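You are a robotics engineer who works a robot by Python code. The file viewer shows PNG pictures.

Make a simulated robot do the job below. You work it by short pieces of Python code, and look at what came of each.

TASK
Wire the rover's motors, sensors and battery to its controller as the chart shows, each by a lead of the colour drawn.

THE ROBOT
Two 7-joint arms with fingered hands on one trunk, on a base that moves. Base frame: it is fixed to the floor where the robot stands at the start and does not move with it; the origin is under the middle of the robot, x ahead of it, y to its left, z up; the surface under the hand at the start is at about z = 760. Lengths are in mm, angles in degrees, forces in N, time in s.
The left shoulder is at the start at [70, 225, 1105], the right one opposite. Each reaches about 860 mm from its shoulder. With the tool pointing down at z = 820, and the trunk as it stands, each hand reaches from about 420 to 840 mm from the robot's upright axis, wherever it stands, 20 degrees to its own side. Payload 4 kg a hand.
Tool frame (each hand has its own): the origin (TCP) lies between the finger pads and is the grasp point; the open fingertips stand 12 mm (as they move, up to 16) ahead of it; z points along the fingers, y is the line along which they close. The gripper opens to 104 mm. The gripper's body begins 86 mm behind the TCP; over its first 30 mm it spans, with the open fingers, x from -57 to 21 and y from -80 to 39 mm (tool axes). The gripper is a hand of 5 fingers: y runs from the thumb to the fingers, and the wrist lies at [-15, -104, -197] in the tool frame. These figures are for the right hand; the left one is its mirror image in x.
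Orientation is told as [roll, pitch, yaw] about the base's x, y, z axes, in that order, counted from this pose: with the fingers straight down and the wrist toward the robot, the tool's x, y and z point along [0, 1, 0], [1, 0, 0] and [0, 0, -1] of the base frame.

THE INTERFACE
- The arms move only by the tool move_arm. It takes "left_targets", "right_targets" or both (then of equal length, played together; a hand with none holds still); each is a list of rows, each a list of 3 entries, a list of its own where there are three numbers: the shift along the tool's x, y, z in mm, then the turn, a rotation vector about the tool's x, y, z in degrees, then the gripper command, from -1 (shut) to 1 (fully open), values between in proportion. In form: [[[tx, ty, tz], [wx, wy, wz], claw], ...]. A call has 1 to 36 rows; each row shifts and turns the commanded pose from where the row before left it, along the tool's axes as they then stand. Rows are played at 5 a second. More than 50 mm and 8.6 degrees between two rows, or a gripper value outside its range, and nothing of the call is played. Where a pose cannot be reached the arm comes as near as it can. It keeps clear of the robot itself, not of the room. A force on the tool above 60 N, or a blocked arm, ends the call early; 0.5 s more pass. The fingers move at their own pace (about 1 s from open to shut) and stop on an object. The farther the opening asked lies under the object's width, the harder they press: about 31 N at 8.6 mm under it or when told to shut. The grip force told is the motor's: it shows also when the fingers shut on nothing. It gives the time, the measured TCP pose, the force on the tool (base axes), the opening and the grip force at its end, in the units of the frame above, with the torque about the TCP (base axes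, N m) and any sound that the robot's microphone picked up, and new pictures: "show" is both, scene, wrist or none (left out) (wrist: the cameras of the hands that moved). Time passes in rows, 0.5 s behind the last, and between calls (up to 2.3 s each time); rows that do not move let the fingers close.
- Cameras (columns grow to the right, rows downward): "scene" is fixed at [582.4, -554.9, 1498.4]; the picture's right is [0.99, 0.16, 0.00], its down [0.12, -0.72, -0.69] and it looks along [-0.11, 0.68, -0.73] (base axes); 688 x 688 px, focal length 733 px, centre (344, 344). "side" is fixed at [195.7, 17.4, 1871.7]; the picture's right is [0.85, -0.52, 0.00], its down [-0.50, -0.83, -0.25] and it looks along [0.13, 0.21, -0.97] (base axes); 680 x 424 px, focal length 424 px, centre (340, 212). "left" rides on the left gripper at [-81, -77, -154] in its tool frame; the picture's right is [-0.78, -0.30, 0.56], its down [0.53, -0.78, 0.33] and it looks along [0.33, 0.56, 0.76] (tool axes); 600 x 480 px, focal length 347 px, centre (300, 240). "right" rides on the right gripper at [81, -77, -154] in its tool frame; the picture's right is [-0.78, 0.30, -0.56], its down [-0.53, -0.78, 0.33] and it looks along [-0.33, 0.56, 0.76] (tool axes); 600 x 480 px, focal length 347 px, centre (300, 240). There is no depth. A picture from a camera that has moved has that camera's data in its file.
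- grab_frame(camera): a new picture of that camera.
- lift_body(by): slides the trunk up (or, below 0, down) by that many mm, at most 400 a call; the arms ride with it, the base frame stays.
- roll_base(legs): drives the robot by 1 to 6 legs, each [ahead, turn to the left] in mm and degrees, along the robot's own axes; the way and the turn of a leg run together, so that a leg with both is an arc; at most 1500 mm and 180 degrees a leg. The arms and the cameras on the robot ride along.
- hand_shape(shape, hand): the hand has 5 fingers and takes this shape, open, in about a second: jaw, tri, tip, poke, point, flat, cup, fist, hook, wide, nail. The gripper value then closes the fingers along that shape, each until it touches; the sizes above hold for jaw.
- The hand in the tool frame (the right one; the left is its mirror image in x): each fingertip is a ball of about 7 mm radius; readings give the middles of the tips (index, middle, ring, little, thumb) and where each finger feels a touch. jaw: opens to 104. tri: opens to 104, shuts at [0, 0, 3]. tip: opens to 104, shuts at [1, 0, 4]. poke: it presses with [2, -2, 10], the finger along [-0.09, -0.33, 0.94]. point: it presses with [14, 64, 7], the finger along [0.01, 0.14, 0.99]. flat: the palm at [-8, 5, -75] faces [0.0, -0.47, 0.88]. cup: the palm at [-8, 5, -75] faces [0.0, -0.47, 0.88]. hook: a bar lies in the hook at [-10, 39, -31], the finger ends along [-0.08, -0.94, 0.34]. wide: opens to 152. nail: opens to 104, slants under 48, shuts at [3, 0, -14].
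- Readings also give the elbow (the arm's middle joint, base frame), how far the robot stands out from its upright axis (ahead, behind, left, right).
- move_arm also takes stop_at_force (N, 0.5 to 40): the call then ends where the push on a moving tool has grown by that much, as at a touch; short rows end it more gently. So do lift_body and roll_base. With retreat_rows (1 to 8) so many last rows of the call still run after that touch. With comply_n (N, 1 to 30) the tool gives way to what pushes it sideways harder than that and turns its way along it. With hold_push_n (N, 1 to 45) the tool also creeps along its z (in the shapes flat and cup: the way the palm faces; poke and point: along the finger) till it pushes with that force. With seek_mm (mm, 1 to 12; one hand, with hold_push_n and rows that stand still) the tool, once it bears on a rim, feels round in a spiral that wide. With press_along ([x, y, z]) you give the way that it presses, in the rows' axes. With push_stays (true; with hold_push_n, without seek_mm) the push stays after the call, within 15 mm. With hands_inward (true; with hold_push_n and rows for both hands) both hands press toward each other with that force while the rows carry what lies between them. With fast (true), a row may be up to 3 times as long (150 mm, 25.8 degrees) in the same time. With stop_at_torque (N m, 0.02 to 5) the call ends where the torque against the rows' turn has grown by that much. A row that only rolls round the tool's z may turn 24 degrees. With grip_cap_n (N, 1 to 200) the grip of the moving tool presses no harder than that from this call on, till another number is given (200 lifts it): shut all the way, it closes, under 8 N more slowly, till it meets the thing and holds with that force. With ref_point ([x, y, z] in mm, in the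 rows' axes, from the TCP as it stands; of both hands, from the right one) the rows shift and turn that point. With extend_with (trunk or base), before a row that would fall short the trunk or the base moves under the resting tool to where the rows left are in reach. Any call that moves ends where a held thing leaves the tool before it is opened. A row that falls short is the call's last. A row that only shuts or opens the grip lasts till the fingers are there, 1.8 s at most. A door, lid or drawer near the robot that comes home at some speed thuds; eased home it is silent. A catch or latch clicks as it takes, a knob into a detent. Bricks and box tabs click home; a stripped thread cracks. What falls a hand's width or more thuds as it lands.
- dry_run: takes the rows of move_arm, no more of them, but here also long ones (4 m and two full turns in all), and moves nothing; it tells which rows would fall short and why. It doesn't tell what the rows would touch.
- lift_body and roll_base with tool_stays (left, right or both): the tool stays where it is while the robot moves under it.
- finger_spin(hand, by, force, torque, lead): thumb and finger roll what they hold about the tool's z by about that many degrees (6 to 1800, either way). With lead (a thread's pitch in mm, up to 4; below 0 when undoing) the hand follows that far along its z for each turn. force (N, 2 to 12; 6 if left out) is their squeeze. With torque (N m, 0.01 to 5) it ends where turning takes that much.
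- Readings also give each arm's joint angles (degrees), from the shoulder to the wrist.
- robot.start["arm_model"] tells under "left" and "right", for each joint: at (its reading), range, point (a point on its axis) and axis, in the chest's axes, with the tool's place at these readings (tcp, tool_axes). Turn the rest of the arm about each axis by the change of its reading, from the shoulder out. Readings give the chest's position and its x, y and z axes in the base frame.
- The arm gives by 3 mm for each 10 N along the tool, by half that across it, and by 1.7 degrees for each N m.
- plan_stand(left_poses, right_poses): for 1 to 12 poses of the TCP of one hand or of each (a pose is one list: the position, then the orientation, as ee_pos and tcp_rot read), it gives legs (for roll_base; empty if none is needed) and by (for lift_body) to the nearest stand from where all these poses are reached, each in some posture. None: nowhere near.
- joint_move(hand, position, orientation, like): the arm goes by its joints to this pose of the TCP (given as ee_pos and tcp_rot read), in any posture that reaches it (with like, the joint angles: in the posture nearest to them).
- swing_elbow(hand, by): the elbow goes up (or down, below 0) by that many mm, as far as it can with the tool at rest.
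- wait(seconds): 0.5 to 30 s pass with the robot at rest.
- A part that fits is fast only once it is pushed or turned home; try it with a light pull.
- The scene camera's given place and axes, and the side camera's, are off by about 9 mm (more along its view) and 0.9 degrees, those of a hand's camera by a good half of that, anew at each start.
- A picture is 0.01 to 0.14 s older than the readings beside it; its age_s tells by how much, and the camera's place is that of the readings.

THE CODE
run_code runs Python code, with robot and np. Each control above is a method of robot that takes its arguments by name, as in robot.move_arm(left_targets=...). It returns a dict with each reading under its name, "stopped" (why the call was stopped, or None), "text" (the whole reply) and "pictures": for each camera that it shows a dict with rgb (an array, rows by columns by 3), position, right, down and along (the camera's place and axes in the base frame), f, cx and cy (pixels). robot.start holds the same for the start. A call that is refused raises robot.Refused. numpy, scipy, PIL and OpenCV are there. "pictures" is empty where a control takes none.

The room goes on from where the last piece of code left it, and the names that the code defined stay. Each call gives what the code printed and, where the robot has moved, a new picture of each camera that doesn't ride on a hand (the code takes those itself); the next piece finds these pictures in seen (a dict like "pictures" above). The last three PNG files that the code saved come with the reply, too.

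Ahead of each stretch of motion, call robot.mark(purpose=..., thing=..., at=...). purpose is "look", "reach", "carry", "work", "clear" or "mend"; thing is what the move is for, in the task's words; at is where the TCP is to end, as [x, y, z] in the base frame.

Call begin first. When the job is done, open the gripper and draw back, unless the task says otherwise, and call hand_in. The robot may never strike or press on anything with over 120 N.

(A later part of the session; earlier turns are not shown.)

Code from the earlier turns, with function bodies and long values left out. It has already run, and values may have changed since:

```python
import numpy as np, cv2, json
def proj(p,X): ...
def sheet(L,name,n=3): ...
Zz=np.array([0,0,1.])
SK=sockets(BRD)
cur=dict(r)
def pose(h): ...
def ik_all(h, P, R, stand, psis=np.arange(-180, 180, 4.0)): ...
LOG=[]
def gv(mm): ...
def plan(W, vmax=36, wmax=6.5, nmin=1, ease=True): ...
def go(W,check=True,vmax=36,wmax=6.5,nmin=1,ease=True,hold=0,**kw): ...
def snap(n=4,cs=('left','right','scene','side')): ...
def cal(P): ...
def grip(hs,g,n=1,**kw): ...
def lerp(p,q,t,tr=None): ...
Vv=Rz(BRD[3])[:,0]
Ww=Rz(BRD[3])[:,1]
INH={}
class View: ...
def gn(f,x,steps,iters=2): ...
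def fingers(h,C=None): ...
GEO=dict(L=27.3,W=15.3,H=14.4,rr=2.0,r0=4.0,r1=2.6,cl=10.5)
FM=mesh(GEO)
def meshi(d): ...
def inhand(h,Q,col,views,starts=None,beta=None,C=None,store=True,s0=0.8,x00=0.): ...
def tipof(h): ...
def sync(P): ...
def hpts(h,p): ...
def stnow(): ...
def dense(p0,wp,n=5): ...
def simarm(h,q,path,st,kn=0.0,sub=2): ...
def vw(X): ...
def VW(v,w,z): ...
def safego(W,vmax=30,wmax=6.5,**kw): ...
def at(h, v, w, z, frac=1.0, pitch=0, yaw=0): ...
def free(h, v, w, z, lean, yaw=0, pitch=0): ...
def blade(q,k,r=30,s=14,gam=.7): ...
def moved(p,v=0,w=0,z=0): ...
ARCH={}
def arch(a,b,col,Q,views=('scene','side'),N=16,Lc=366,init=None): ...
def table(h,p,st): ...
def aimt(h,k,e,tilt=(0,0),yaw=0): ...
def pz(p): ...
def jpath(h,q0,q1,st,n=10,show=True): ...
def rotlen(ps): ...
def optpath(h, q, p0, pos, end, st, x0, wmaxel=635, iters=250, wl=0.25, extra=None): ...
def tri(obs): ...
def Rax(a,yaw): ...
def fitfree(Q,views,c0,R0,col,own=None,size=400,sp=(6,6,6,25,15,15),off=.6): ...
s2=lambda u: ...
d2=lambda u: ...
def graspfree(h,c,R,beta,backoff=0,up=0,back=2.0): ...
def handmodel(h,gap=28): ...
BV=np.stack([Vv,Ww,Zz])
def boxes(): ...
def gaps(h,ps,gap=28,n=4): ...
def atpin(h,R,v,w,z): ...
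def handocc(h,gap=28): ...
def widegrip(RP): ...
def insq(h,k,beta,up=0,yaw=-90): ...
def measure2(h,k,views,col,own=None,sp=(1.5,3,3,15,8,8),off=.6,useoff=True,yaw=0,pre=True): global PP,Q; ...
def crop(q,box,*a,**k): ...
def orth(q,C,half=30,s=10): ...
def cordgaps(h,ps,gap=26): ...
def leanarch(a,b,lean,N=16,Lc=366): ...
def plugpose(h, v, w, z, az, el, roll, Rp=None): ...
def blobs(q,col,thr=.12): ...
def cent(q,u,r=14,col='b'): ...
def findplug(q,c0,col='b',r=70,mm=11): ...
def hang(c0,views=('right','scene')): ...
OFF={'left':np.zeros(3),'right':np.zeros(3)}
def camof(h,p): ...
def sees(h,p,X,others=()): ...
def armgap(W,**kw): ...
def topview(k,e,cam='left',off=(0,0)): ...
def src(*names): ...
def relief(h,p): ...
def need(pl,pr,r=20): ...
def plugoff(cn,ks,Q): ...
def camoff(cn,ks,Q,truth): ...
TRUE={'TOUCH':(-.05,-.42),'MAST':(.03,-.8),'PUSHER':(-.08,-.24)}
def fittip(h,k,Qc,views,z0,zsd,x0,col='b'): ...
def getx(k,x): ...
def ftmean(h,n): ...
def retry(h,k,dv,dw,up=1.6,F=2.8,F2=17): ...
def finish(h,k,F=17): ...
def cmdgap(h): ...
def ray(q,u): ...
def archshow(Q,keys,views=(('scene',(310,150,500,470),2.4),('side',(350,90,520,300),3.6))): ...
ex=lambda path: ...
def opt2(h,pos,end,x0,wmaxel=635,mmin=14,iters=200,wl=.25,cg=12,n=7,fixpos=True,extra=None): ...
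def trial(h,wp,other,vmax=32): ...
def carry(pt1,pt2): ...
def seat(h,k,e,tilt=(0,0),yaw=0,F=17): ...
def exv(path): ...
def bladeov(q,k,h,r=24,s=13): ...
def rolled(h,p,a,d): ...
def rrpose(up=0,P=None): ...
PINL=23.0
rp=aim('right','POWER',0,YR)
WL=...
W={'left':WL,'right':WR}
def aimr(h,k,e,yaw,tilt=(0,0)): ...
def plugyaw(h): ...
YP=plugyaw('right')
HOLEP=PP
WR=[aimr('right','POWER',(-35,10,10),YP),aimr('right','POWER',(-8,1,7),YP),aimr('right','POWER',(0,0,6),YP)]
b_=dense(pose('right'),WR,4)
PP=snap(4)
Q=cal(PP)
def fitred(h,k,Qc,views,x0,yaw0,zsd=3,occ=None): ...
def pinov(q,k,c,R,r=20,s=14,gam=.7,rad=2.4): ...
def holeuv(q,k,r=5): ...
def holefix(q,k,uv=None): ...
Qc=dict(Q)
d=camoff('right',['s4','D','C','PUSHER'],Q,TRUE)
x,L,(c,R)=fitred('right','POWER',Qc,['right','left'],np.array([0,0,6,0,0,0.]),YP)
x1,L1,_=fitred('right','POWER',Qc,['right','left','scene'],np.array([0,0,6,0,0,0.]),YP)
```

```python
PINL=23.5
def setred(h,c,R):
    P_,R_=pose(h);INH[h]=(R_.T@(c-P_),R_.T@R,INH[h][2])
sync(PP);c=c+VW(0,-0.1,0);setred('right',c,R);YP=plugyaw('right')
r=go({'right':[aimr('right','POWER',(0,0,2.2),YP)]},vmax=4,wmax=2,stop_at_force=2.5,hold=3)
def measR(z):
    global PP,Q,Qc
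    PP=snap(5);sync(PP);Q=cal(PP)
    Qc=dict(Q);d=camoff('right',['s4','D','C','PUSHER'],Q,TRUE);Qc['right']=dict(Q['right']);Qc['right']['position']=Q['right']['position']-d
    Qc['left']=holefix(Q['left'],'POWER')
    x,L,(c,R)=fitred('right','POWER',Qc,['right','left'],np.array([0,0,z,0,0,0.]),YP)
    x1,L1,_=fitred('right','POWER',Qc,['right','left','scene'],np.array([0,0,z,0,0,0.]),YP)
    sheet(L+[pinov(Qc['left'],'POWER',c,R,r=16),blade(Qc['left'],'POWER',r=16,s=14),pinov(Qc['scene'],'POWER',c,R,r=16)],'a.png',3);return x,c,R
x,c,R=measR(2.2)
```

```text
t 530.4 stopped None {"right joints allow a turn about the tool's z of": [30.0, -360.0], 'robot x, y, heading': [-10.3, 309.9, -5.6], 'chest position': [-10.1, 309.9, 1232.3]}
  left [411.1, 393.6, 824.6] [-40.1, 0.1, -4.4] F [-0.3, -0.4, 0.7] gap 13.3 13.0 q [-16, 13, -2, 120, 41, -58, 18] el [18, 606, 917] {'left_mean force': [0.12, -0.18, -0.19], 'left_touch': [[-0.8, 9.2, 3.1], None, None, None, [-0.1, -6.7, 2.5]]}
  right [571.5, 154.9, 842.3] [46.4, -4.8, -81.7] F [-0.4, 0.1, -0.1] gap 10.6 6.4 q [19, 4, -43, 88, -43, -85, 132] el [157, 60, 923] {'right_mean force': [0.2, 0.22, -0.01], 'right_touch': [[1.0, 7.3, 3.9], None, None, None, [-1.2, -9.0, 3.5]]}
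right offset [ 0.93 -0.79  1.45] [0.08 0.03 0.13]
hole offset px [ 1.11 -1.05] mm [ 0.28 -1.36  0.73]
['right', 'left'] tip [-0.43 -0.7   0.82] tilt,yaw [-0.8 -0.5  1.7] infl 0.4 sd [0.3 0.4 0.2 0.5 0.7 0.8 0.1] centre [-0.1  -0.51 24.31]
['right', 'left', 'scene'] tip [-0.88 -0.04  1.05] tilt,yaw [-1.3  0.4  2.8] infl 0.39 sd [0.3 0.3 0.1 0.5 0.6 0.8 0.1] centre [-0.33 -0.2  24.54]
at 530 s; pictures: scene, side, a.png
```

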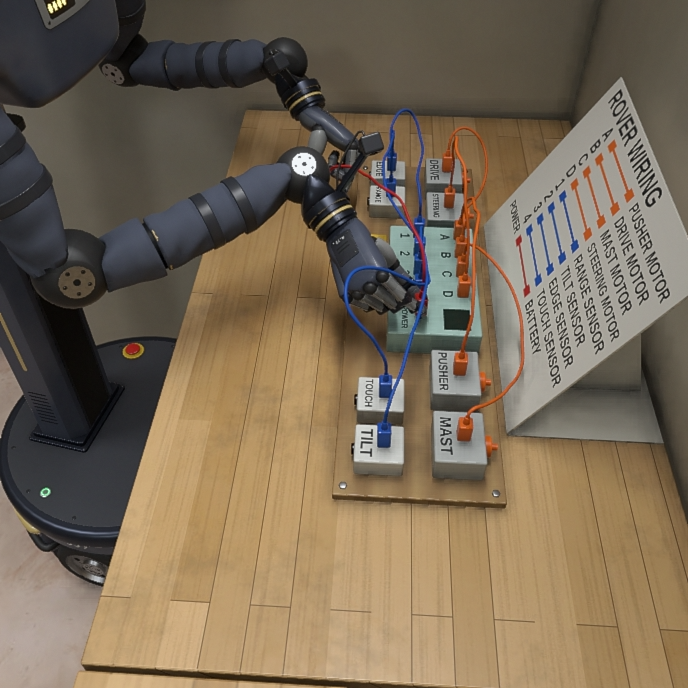

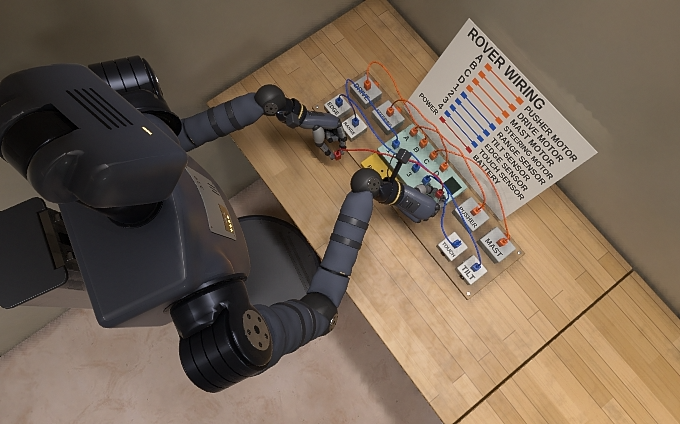

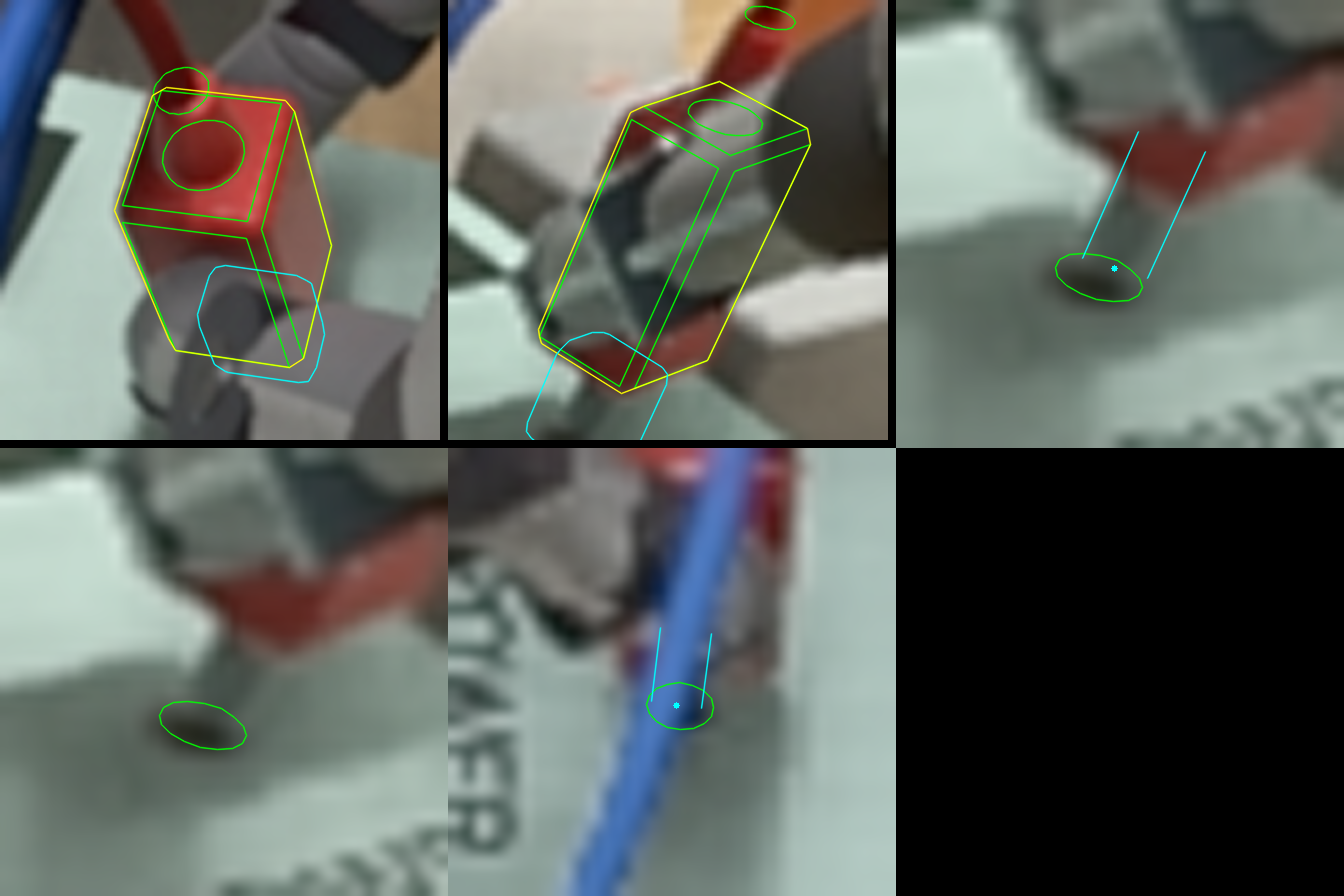

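```python
uvh=holeuv(cal(HOLEP)['left'],'POWER');print(uvh,holeuv(Q['left'],'POWER'))
# image shift of the left camera between the two pictures, from the far-left plugs
a_=cv2.cvtColor(HOLEP['left']['rgb'].astype(np.uint8),cv2.COLOR_RGB2GRAY).astype(np.float32);b_=cv2.cvtColor(PP['left']['rgb'].astype(np.uint8),cv2.COLOR_RGB2GRAY).astype(np.float32)
Wm=np.eye(2,3,dtype=np.float32);cc_,Wm=cv2.findTransformECC(a_[60:170,240:345],b_[60:170,240:345],Wm,cv2.MOTION_TRANSLATION);print(cc_,Wm[:,2])
Qc['left']=holefix(Q['left'],'POWER',uvh+Wm[:,2])
x,L,(c,R)=fitred('right','POWER',Qc,['right','left'],np.array([0,0,1.5,0,0,0.]),YP)
x1,L1,(c1,R1_)=fitred('right','POWER',Qc,['right','left','scene'],np.array([0,0,1.5,0,0,0.]),YP)
sheet([pinov(Qc['left'],'POWER',c,R,r=12,s=22,gam=.9),blade(Qc['left'],'POWER',r=12,s=22,gam=.9),pinov(Qc['left'],'POWER',c1,R1_,r=12,s=22,gam=.9)],'a.png',3)
```

```text
[454.45148585  99.38204045] [455.44277534  98.77507994]
0.9671198556894167 [-0.17219839 -0.5531887 ]
hole offset px [-0.06 -0.99] mm [ 0.78 -0.28  0.6 ]
['right', 'left'] tip [ 1.24 -2.91  0.46] tilt,yaw [ 2.2 -3.2  0.8] infl 0.66 sd [0.4 0.5 0.3 0.6 0.7 1.  0.1] centre [ 0.34 -1.61 23.91]
['right', 'left', 'scene'] tip [ 0.19 -1.52  0.92] tilt,yaw [ 0.8 -1.4  2.2] infl 0.58 sd [0.2 0.4 0.1 0.4 0.6 0.7 0.1] centre [-0.15 -0.94 24.41]
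at 530 s; pictures: a.png
```

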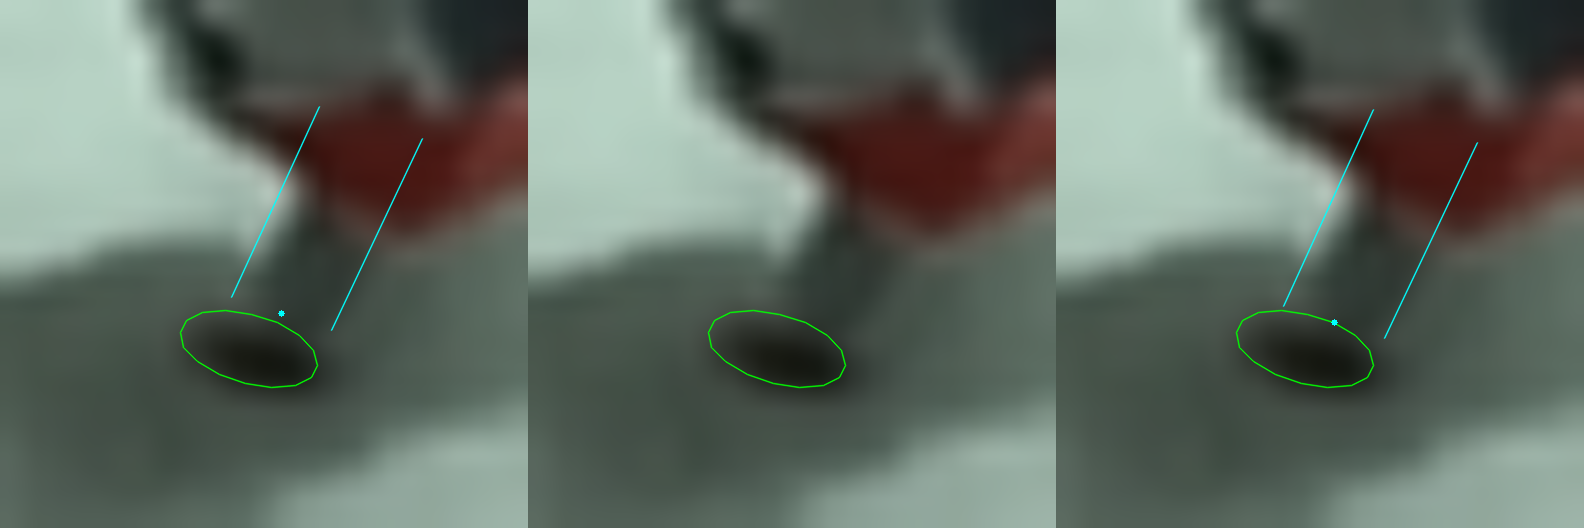

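```python
def enterby(h,k,dv,dw,z,F=3.0):
    sync(snap(1,(h,)));p=pose(h);z0=p[0][2]
    robot.mark(purpose='work',thing='red lead plug into socket '+k,at=moved(p,dv,dw,-10-z)[0].tolist())
    r=go({h:[moved(p,dv,dw,0),moved(p,dv,dw,-z-6.5)]},vmax=1.7,wmax=2,ease=False,stop_at_force=F,check=False)
    sync(snap(1,(h,)));print('entered',round(z0-pose(h)[0][2]-z,1),'shift',(BV@(pose(h)[0]-p[0])).round(2));return r
r=enterby('right','POWER',0.25,0.95,1.5)
Q=cal(snap(4));sheet([blade(Q['left'],'POWER',r=14,s=20,gam=.9),blade(Q['scene'],'POWER',r=14,s=20,gam=.9)],'a.png',2)
```

```text
t 532.5 stopped stopped in row 6 (right hand): the force on the tool changed by as much as was asked; the commanded pose now lies on the row's line, as far along as the tool got {"right joints allow a turn about the tool's z of": [30.0, -360.0], 'robot x, y, heading': [-10.3, 309.9, -5.6], 'chest position': [-10.3, 310.0, 1232.2], 'stopped in row 6 (right hand)': "the force on the tool changed by as much as was asked; the commanded pose now lies on the row's line, as far along as the tool got"}
  left [410.9, 393.6, 824.6] [-40.1, 0.1, -4.4] F [0.2, 0.2, -1.0] gap 13.3 13.2 q [-16, 13, -2, 120, 41, -58, 18] el [18, 606, 917] {'left_touch': [[-1.6, 8.8, 2.6], None, None, None, [-1.0, -7.5, 2.1]]}
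  right [571.6, 156.6, 837.3] [46.3, -4.8, -81.7] F [0.5, -0.9, 0.6] gap 10.0 10.0 q [19, 3, -43, 88, -43, -84, 132] el [158, 61, 925] {'right_touch': [[1.0, 7.5, 3.6], None, None, None, [-0.5, -8.0, 2.7]]}
entered 4.7 shift [-1.14  1.04 -6.23]
at 532 s; pictures: scene, side, a.png
```

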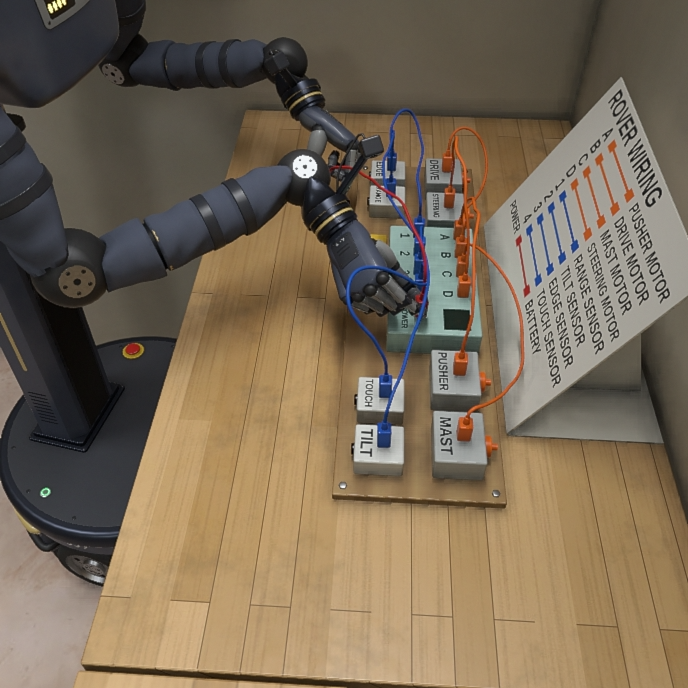

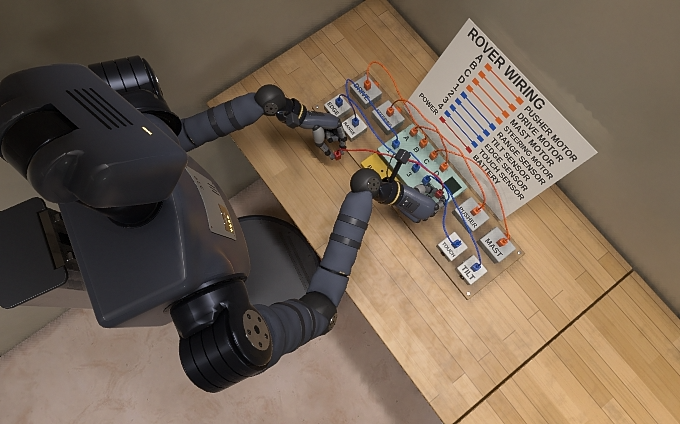

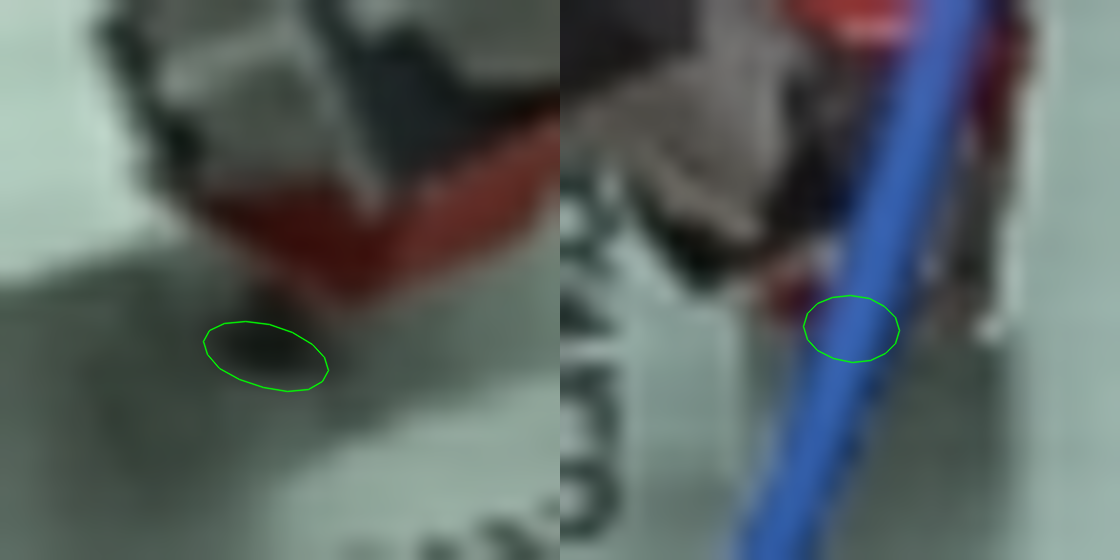

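```python
ok=finish('right','POWER');print(ok)
Q=cal(snap(3));sheet([crop(Q['scene'],(320,220,460,400),3.4),crop(Q['side'],(370,130,480,240),5.5),blade(Q['left'],'POWER',r=22,s=14,gam=.9),crop(Q['right'],(0,0,600,480),1.04)],'a.png',2)
```

```text
right home: heard snap F [-3.1, -2.2, 15.9] grip 24.1 sank 10.9 z 826.4 None rot [47.1, -5.1, -81.9]
right pull: force [-0.6, 2.7, -4.9] [-0.88, 0.42, -0.29] rose 4.3 None None
True
at 536 s; pictures: scene, side, a.png
```

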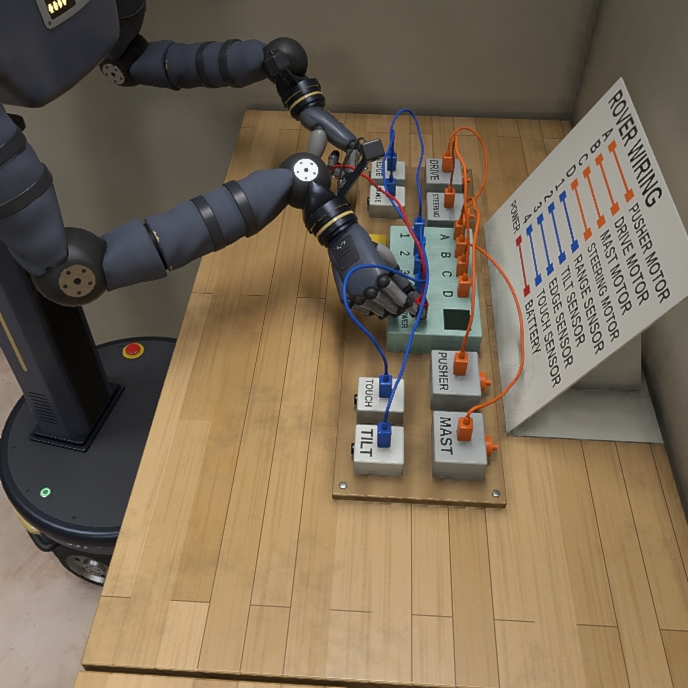

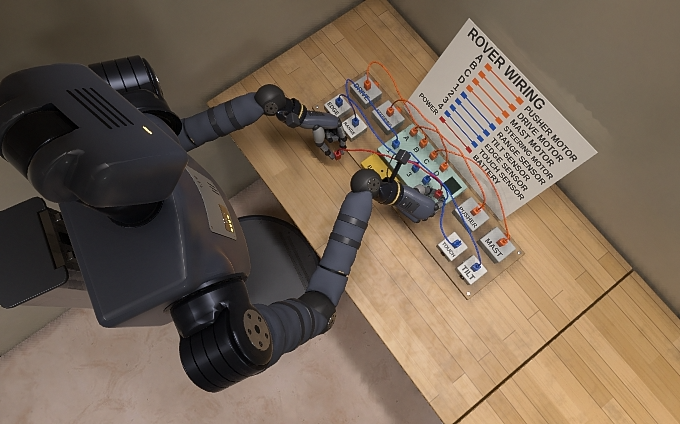

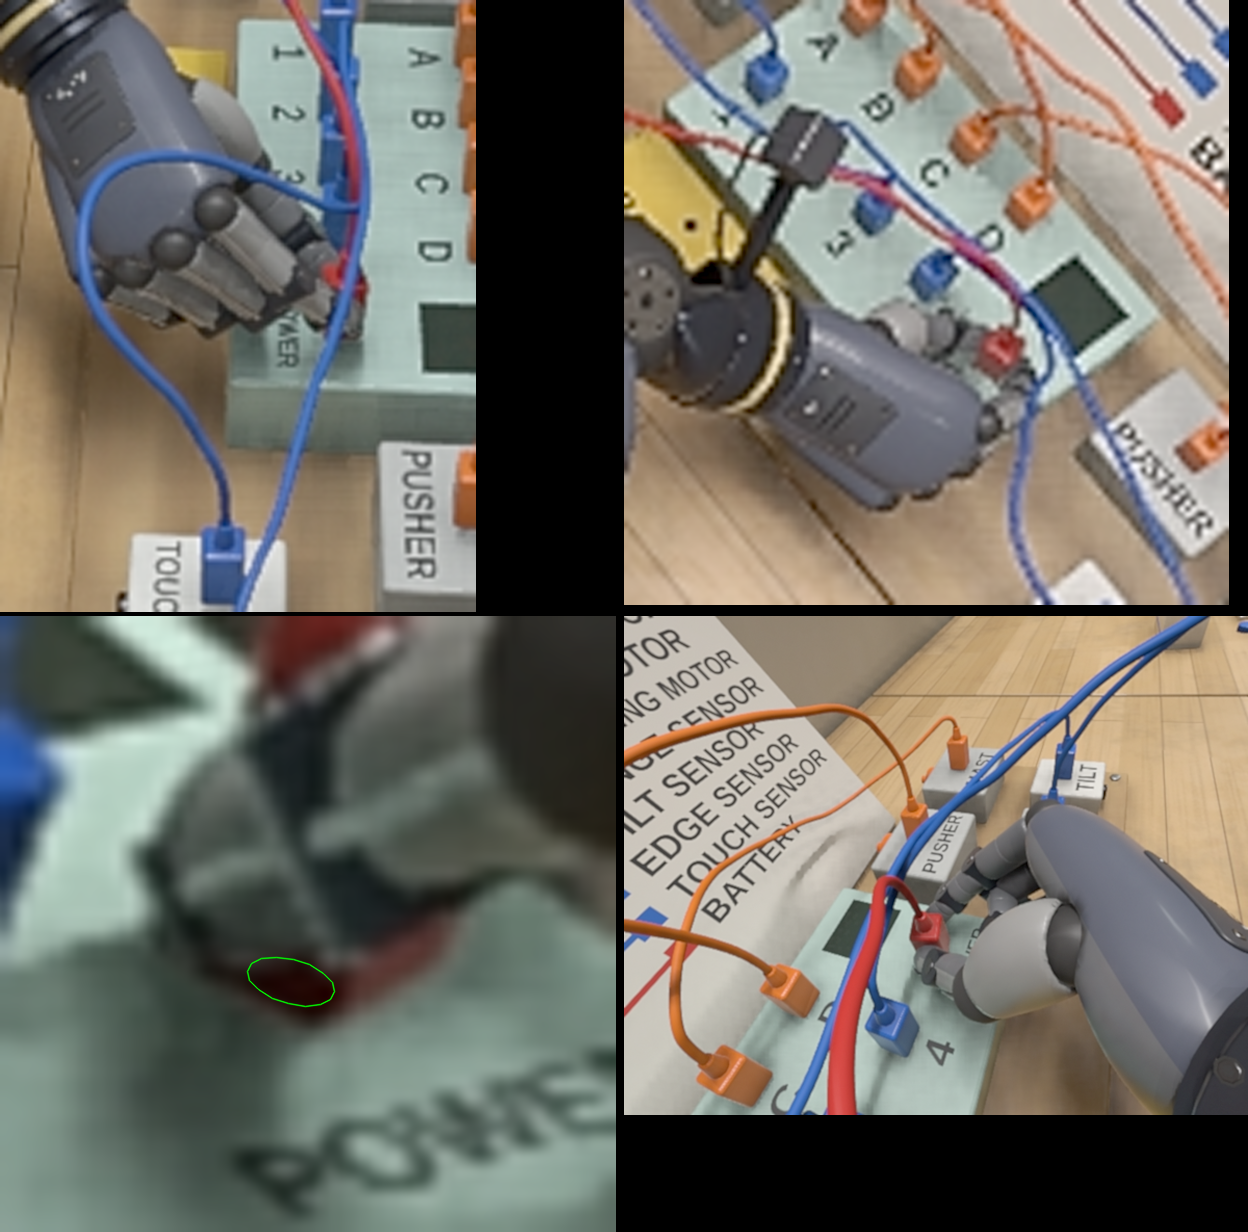

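```python
p=pose('right')
WR=[moved(p,-18,0,9),moved(p,-50,6,14),moved(p,-100,14,20)]
b_=dense(p,WR,4);print(gaps('right',b_[1:],24,5),cordgaps('right',b_));print(armgap({'right':WR},vmax=14))
robot.mark(purpose='clear',thing='red lead plug in POWER socket',at=WR[-1][0].tolist())
grip(['right'],gv(24))
r=go({'right':WR},vmax=14,stop_at_force=2.5);print(r.get('heard'))
PP=snap(3);sync(PP);Q=cal(PP)
sheet([crop(Q['scene'],(220,100,500,400),2.1),crop(Q['side'],(280,70,500,270),3),crop(Q['left'],(0,0,600,480),1.1),crop(Q['right'],(0,0,600,480),1.1)],'a.png',2)
```

```text
[('plug POWER', 5), ('relief POWER', 10), ('plug s4', 13), ('ctl', 13), ('relief s4', 19)] {'C-MAST': 92, 's4-TOUCH': 8, 'B-DRIVE': 124, 'A-PUSHER': 78, 'D-STEERING': 68, 's3-EDGE': 57, 's2-TILT': 15}
[136, 132, 128, 124, 121, 119, 119, 119, 119]
t 538.5 stopped None {"right joints allow a turn about the tool's z of": [30.0, -360.0], 'robot x, y, heading': [-10.3, 309.9, -5.6], 'chest position': [-7.8, 309.1, 1231.5]}
  left [411.8, 392.8, 825.0] [-40.0, 0.2, -4.5] F [0.1, -1.1, 0.4] gap 12.8 12.9 q [-16, 13, -2, 120, 41, -58, 18] el [17, 610, 914] {'left_mean force': [0.03, -0.09, -0.23], 'left_touch': [[-1.5, 8.1, 3.5], None, None, None, [-0.4, -7.8, 3.7]]}
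  right [572.6, 157.6, 830.7] [46.2, -4.8, -81.8] F [-0.3, -1.4, -0.1] gap 22.1 0.1 q [18, 3, -43, 86, -44, -83, 133] el [154, 66, 923] {'right_mean force': [-0.56, 0.27, -0.41]}
t 543.1 stopped None {"right joints allow a turn about the tool's z of": [40.0, -200.0], 'robot x, y, heading': [-10.3, 309.9, -5.6], 'chest position': [-7.9, 309.1, 1231.8]}
  left [411.7, 392.8, 825.0] [-40.0, 0.2, -4.5] F [-0.5, 0.4, 0.2] gap 12.8 13.5 q [-16, 13, -2, 120, 41, -58, 18] el [20, 611, 918] {'left_touch': [[-1.3, 8.4, 3.4], None, None, None, [-0.7, -8.0, 2.7]]}
  right [470.4, 159.6, 851.6] [46.2, -4.8, -81.9] F [0.7, 0.8, 0.4] gap 22.1 0.0 q [5, 8, -47, 107, -50, -92, 130] el [78, 45, 907] {}
None
at 543 s; pictures: scene, side, a.png
```

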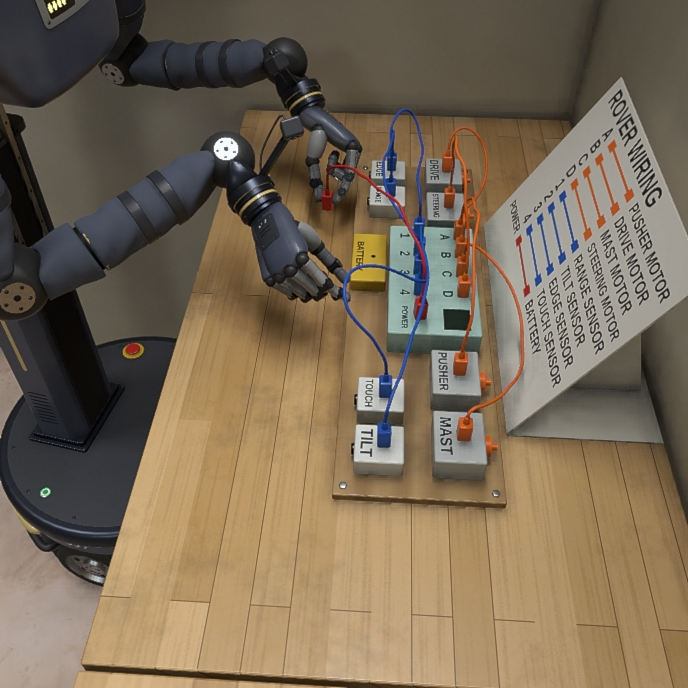

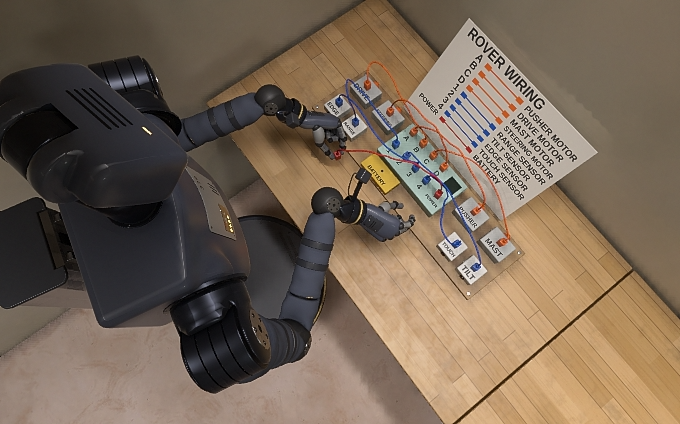

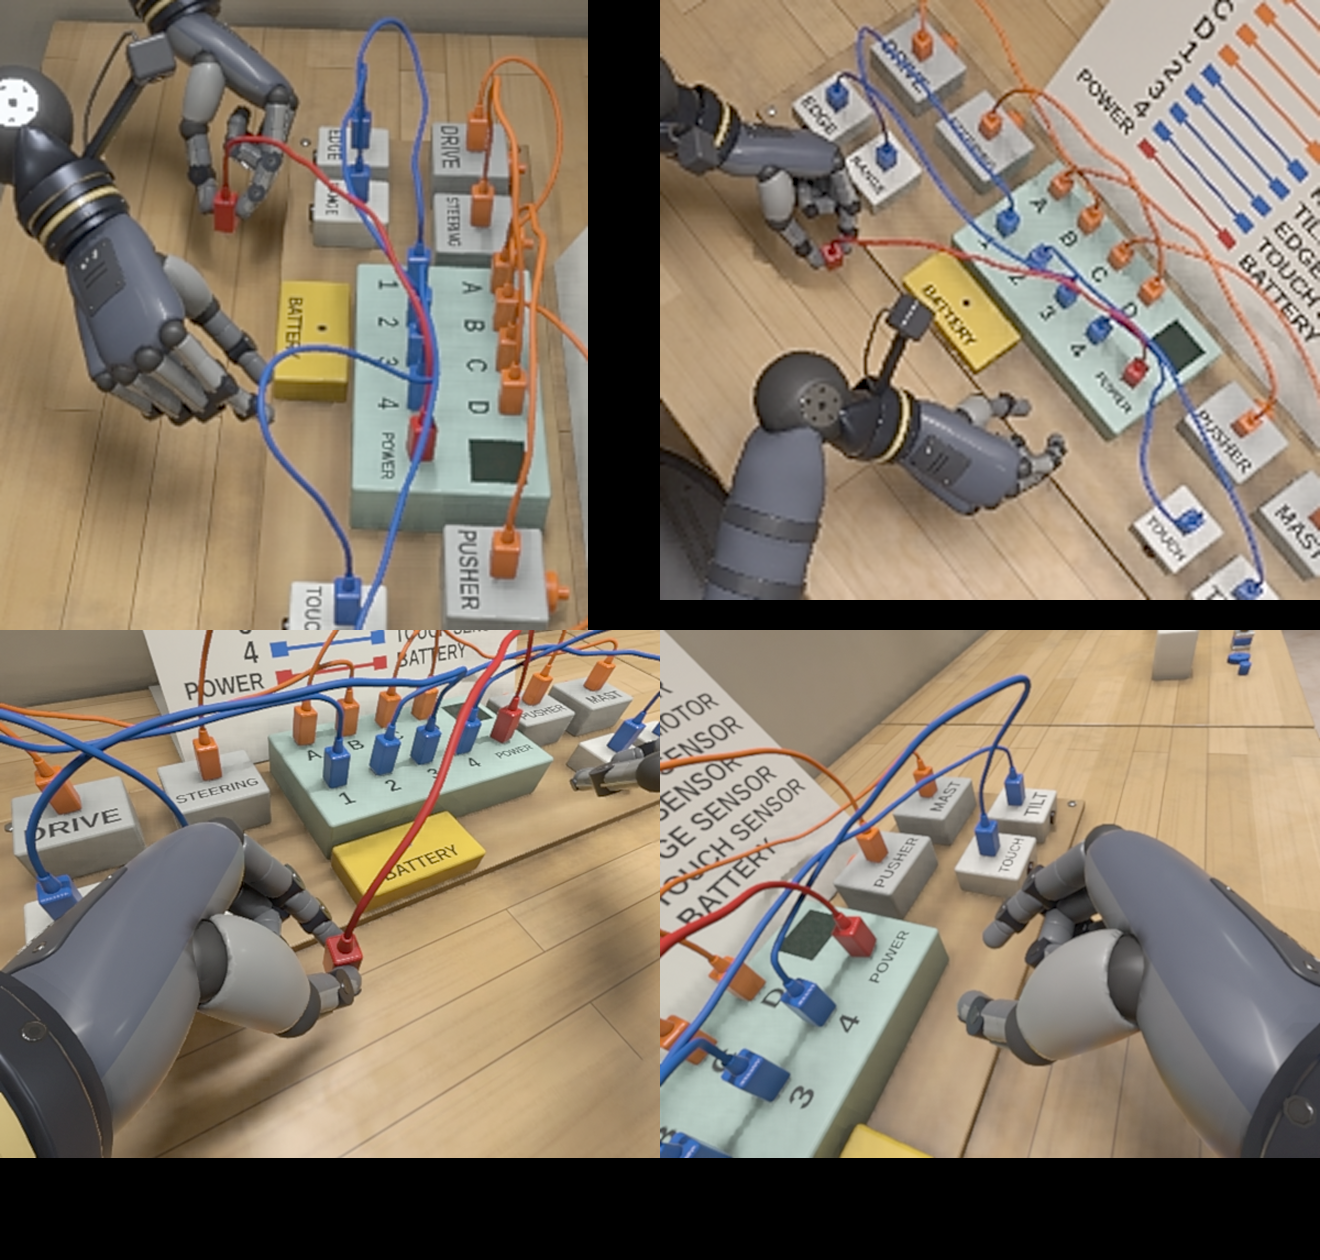

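```python
inhand('left',Q,'o',['left','scene'],[INH['left'][2]],beta=40);OFF['left']=np.zeros(3)
arch('s4','TOUCH','b',Q,views=('scene','side'),init=ARCH[('s4','TOUCH')])
YB=54;lp=aimr('left','BATTERY',(0,0,6),YB);print({k:vw(v) for k,v in hpts('left',lp).items()},gaps('left',[lp,moved(lp,0,0,-18)],24))
WL=[at('left',462,305,836,yaw=18),aimr('left','BATTERY',(-26,12,12),YB-8),lp]
for pos in[(415,100,830),(420,130,815),(420,70,830)]:
    for yw in(-35,-20,0):
        pr_=free('right',*pos,42,yw);WR=[lerp(pose('right'),pr_,.45),lerp(pose('right'),pr_,.85),pr_];W={'left':WL,'right':WR}
        print(pos,yw,sees('right',pr_,SK['BATTERY']+Zz*3,(('left',lp),)),min(armgap(W,vmax=22)),cordgaps('right',dense(pose('right'),WR,3))['s4-TOUCH'],gaps('right',[pr_],24,1),vw(hpts('right',pr_)['cam']))
print(trial('left',WL,WR,22),cordgaps('left',dense(pose('left'),WL,3),13))
```

```text
left ['left', 'scene'] cost 0.375 [0.8, 0.1, 2.0, 0.1, 0.4, 0.3, 0.6, 0.2, 0.6] sd [0.4, 0.2, 0.1, 1.1, 0.5, 0.8, 0.2] tip [411.3, 388.3, 793.6]
s4 TOUCH cost 84 [[588, 152, 850], [589, 140, 893], [579, 106, 922], [552, 74, 938], [514, 48, 945], [492, 11, 945], [507, -18, 918], [534, -22, 882], [545, -22, 838]]
{'cam': [438, 209, 1006], 'wr': [345, 249, 969], 'pin': [520, 250, 826], 'lit': [480, 296, 829], 'heel': [427, 305, 883], 'kn': [500, 308, 885]} [('bat', 6), ('ctl', 9), ('board', 30), ('table', 39)]
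(415, 100, 830) -35 (76, 4, 317) 77 79 [('table', 61)] [320, 107, 1009]
(415, 100, 830) -20 (119, 5, 328) 100 74 [('table', 61)] [321, 82, 1009]
(415, 100, 830) 0 (180, 5, 337) 125 61 [('table', 61)] [333, 51, 1009]
(420, 130, 815) -35 (104, 4, 292) 43 82 [('table', 46)] [325, 137, 994]
(420, 130, 815) -20 (144, 5, 301) 67 80 [('table', 46)] [326, 112, 994]
(420, 130, 815) 0 (179, 5, 308) 97 74 [('table', 46)] [338, 81, 994]
(420, 70, 830) -35 (35, 5, 329) 103 76 [('table', 61)] [325, 77, 1009]
(420, 70, 830) -20 (82, 6, 341) 121 64 [('table', 61)] [326, 52, 1009]
(420, 70, 830) 0 (150, 7, 352) 126 49 [('table', 61)] [338, 21, 1009]
(595, 8, -15, [-6, -14, -29, 103, -55, -69, 106], 64, 15) {'C-MAST': 132, 's4-TOUCH': 111, 'B-DRIVE': 117, 'A-PUSHER': 111, 'D-STEERING': 123, 's3-EDGE': 26, 's2-TILT': 62}
at 543 s; pictures: none, as the robot has not moved
```

```python
table('left',lp,stnow())
pr_=free('right',418,115,822,42,-26);WR=[lerp(pose('right'),pr_,.5),lerp(pose('right'),pr_,.88),pr_];W={'left':WL,'right':WR}
print(armgap(W,vmax=20))
robot.mark(purpose='carry',thing='red lead plug to the battery',at=lp[0].tolist())
safego(W,vmax=20,hold=2);print(vw(np.array(cur['left_elbow'])))
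PP=snap(5);sync(PP);Q=cal(PP)
sheet([crop(Q['scene'],(260,120,480,340),2.8),crop(Q['side'],(300,90,480,250),3.6),crop(Q['left'],(0,0,600,480),1.1),crop(Q['right'],(0,0,600,480),1.1)],'a.png',2)
sheet([blade(Q['right'],'BATTERY',r=20,s=14),blade(Q['scene'],'BATTERY',r=20,s=14)],'b.png',2)
```

```text
left -30.0 [-10, -21, -23, 103, -60, -62, 102] m 2 el [75, 397, 929] r 104
   left -15.0 [-4, -11, -32, 103, -54, -72, 109] m 12 el [111, 444, 910] r 163
   left 0.0 [2, -2, -41, 103, -46, -81, 117] m 21 el [156, 486, 903] r 223
   left 15.0 [11, 6, -51, 103, -38, -89, 126] m 26 el [207, 521, 910] r 282
   left 30.0 [20, 12, -62, 103, -29, -96, 136] m 19 el [261, 545, 929] r 337
   left 45.0 [31, 16, -75, 103, -18, -101, 147] m 14 el [314, 557, 958] r 384
   left 60.0 [43, 18, -88, 103, -7, -103, 159] m 12 el [362, 557, 997] r 422
   left 75.0 [55, 17, -101, 103, 5, -103, 171] m 1 el [402, 545, 1043] r 448
   left 90.0 [66, 14, -114, 103, 17, -101, -177] m -5 el [431, 521, 1091] r 462
[124, 131, 128, 120, 112, 104, 96, 90, 88, 88, 78, 74]
12 rows; cam-cam 137 wr-wr 235 cam-other 147 pin-pin [234, 223, 213, 202, 193, 184, 175, 168, 164, 163, 167, 170] 170
   left cam zmin 1005 wall gap hand 185 elbow 81 margin 7 q end [-6, -14, -29, 103, -56, -69, 106] el [98, 430, 915]
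   right cam zmin 1001 wall gap hand 470 elbow 648 margin 21 q end [8, 52, -53, 122, -4, -39, 108] el [40, -181, 1022]
t 544.2 stopped stopped in row 1 (left hand): the arm was blocked (forearm on something outside); the commanded pose is now the measured one {"left joints allow a turn about the tool's z of": [30.0, -80.0], "right joints allow a turn about the tool's z of": [40.0, -200.0], 'the left forearm leant on something, up to 31 N': '', 'robot x, y, heading': [-10.3, 309.9, -5.6], 'chest position': [-7.8, 309.0, 1231.6], 'stops so far': 1, 'stopped in row 1 (left hand)': 'the arm was blocked (forearm on something outside); the commanded pose is now the measured one'}
  left [412.6, 392.4, 825.2] [-40.0, 0.2, -4.5] F [0.0, -0.3, -0.5] gap 12.7 13.1 q [-14, 28, -12, 120, 40, -48, 33] el [44, 681, 944] {'left_touch': [[-1.6, 8.6, 3.0], None, None, None, [-0.5, -7.9, 2.9]]}
  right [470.6, 159.7, 851.3] [46.2, -4.8, -81.9] F [-0.5, 0.4, 0.0] gap 22.1 0.0 q [5, 8, -47, 107, -50, -92, 130] el [78, 45, 907] {}
[107, 674, 944]
Traceback (most recent call last):
  File "code262", line 8, in <module>
    sheet([blade(Q['right'],'BATTERY',r=20,s=14),blade(Q['scene'],'BATTERY',r=20,s=14)],'b.png',2)
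           ~~~~~^^^^^^^^^^^^^^^^^^^^^^^^^^^^^^^^
  File "code65", line 7, in blade
    X=SK[k]+Zz*4;u=proj(q,X);o=np.array([int(u[0])-r,int(u[1])-r]);im=handview(q,'left',X,r=r,s=s,gam=gam).copy()
                                                                      ~~~~~~~~^^^^^^^^^^^^^^^^^^^^^^^^^^^^
  File "code19", line 14, in handview
    return np.clip(255*(crop(q,proj(q,X),r,s)/255.)**gam,0,255).astype(np.uint8)
                        ~~~~^^^^^^^^^^^^^^^^^
  File "code138", line 6, in crop
    return np.clip(cv2.resize(im,None,fx=s,fy=s,interpolation=cv2.INTER_CUBIC),0,255)
                   ~~~~~~~~~~^^^^^^^^^^^^^^^^^^^^^^^^^^^^^^^^^^^^^^^^^^^^^^^^^
cv2.error: OpenCV(4.12.0) /io/opencv/modules/imgproc/src/resize.cpp:4208: error: (-215:Assertion failed) !ssize.empty() in function 'resize'
at 544 s; pictures: scene, side, a.png
```

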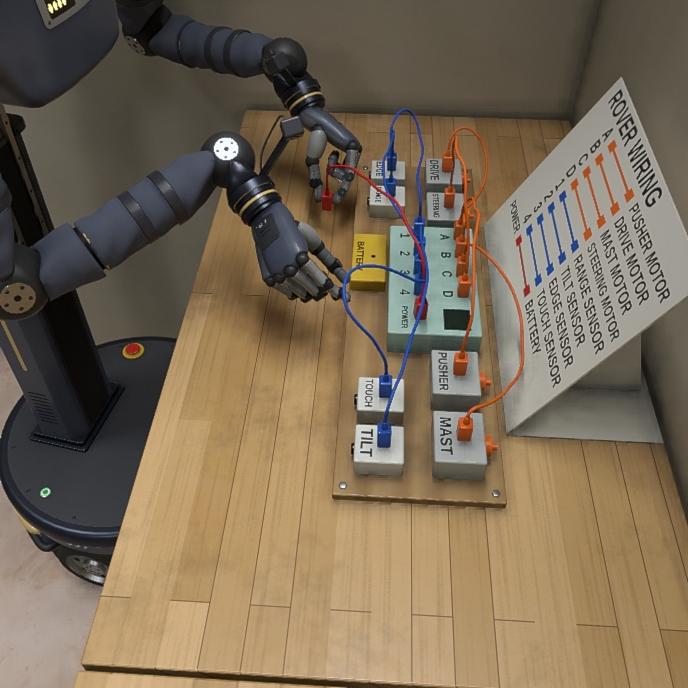

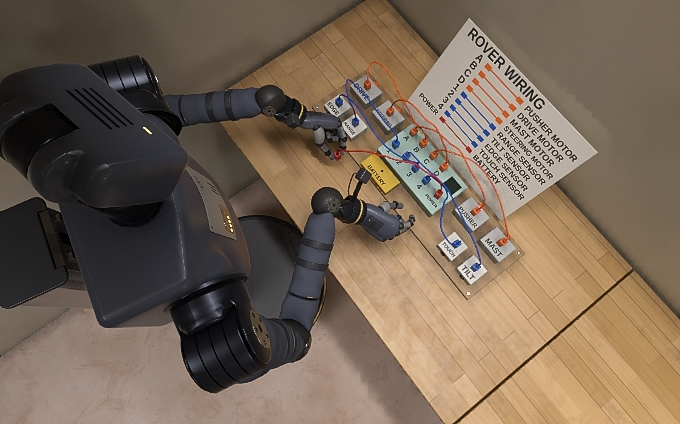

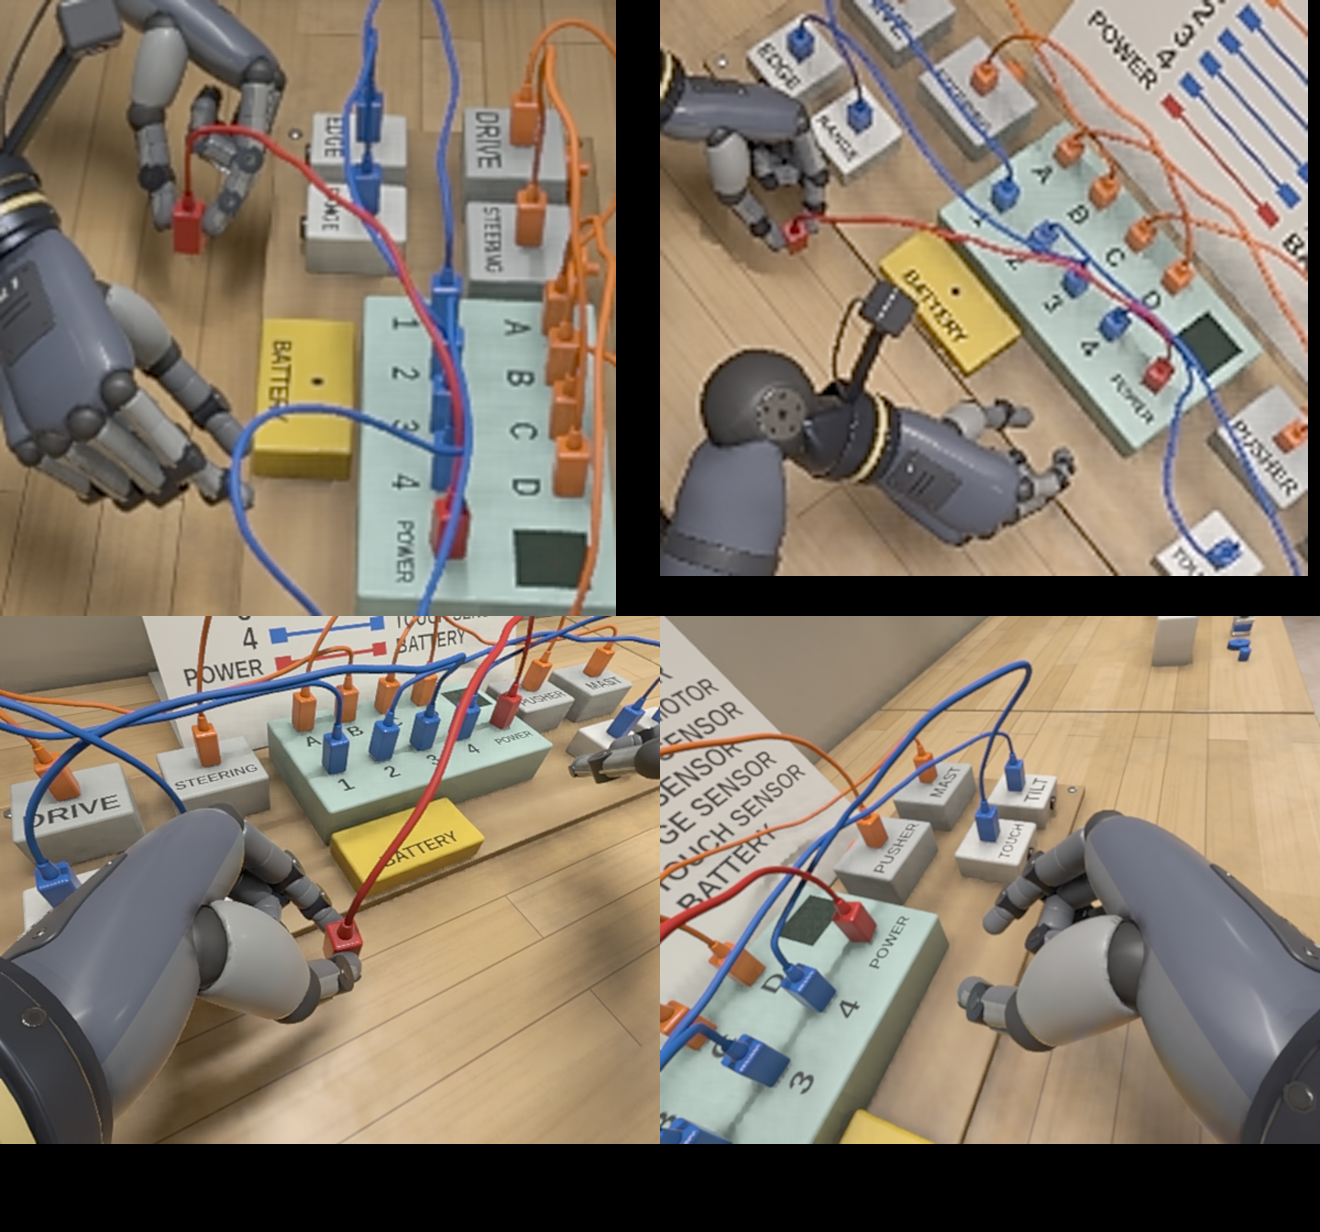

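```python
print(LOG[-1]['text'][-900:])
st=stnow();p0=pose('left');q0=cur['left_joint angles']
def wmax_all(p):
    k=ik_all('left',*p,st,np.arange(-30,91,10.));return round((k['el']@Ww).max())
for cand in[at('left',455,320,830,yaw=0),at('left',462,305,836,yaw=10),at('left',462,305,836,yaw=18),at('left',470,290,836,yaw=22),at('left',475,285,836,yaw=30)]:
    o=simarm('left',q0,dense(p0,[cand],6),st);print(vw(cand[0]),'worst elbow w',wmax_all(cand),[(round(e[1]@Ww),round(e[0][1]),round(np.hypot(*(e[1][:2]-st[:2])))) for e in o])
o=simarm('left',q0,dense(p0,WL,4),st);print([(round(e[1]@Ww),round(e[0][1]),round(np.hypot(*(e[1][:2]-st[:2])))) for e in o])
rows=plan({'left':[at('left',462,305,836,yaw=14)]},vmax=16);print(robot.dry_run(left_targets=rows['left'])['text'])
```

```text
0.4, 0.0]
right_torque: [0.03, -0.01, -0.01]
right_finger_gap: 22.1
right_finger_force: 0.0
right_shape: tip
right_fingertips: [[-0.5, 19.4, 4.9], [-8.4, -3.8, -46.9], [-24.9, -7.4, -56.1], [-34.9, -7.6, -62.4], [-0.3, -20.0, 2.7]]
right_joint angles: [5.4, 7.7, -46.7, 107.2, -49.9, -92.0, 129.9]
right_elbow: [77.7, 44.8, 906.7]
left joints allow a turn about the tool's z of: [30.0, -80.0]
right joints allow a turn about the tool's z of: [40.0, -200.0]
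the left forearm leant on something, up to 31 N
trunk travel left (down, up): [-727.0, 213.0]
robot x, y, heading: [-10.3, 309.9, -5.6]
stands out: [513.0, 270.0, 446.0, 325.0]
chest position: [-7.8, 309.0, 1231.6]
chest axes: [[0.9952, -0.0975, -0.0001], [0.0975, 0.9952, 0.0], [0.0001, -0.0001, 1.0]]
stops so far: 1
stopped in row 1 (left hand): the arm was blocked (forearm on something outside); the commanded pose is now the measured one
[455, 323, 832] worst elbow w 753 [(664, 26, 365), (654, 24, 354), (643, 22, 343), (633, 20, 332), (622, 18, 320), (611, 15, 309)]
[462, 308, 838] worst elbow w 729 [(656, 24, 356), (637, 20, 335), (617, 16, 314), (596, 12, 292), (574, 8, 269), (551, 4, 246)]
[461, 308, 838] worst elbow w 714 [(651, 23, 350), (626, 18, 323), (599, 13, 294), (571, 7, 264), (541, 2, 233), (510, -3, 202)]
[469, 292, 838] worst elbow w 691 [(647, 22, 345), (616, 16, 313), (583, 10, 278), (549, 4, 242), (513, -3, 206), (477, -9, 169)]
[474, 287, 838] worst elbow w 666 [(641, 21, 339), (603, 14, 298), (562, 6, 255), (518, -2, 211), (474, -10, 166), (444, -15, 136)]
[(639, 21, 337), (600, 13, 295), (556, 5, 250), (511, -3, 203), (465, -12, 156), (442, -16, 134), (438, -16, 130), (435, -15, 131), (437, -14, 136), (434, -14, 138), (432, -14, 140), (430, -14, 144)]
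every row is in reach
left fingertips at the last pose, as now bent (base frame): [[445.0, 351.0, 837.0], [415.0, 390.0, 878.0], [407.0, 405.0, 872.0], [403.0, 417.0, 868.0], [421.0, 343.0, 837.0]]
at 544 s; pictures: scene, side
```

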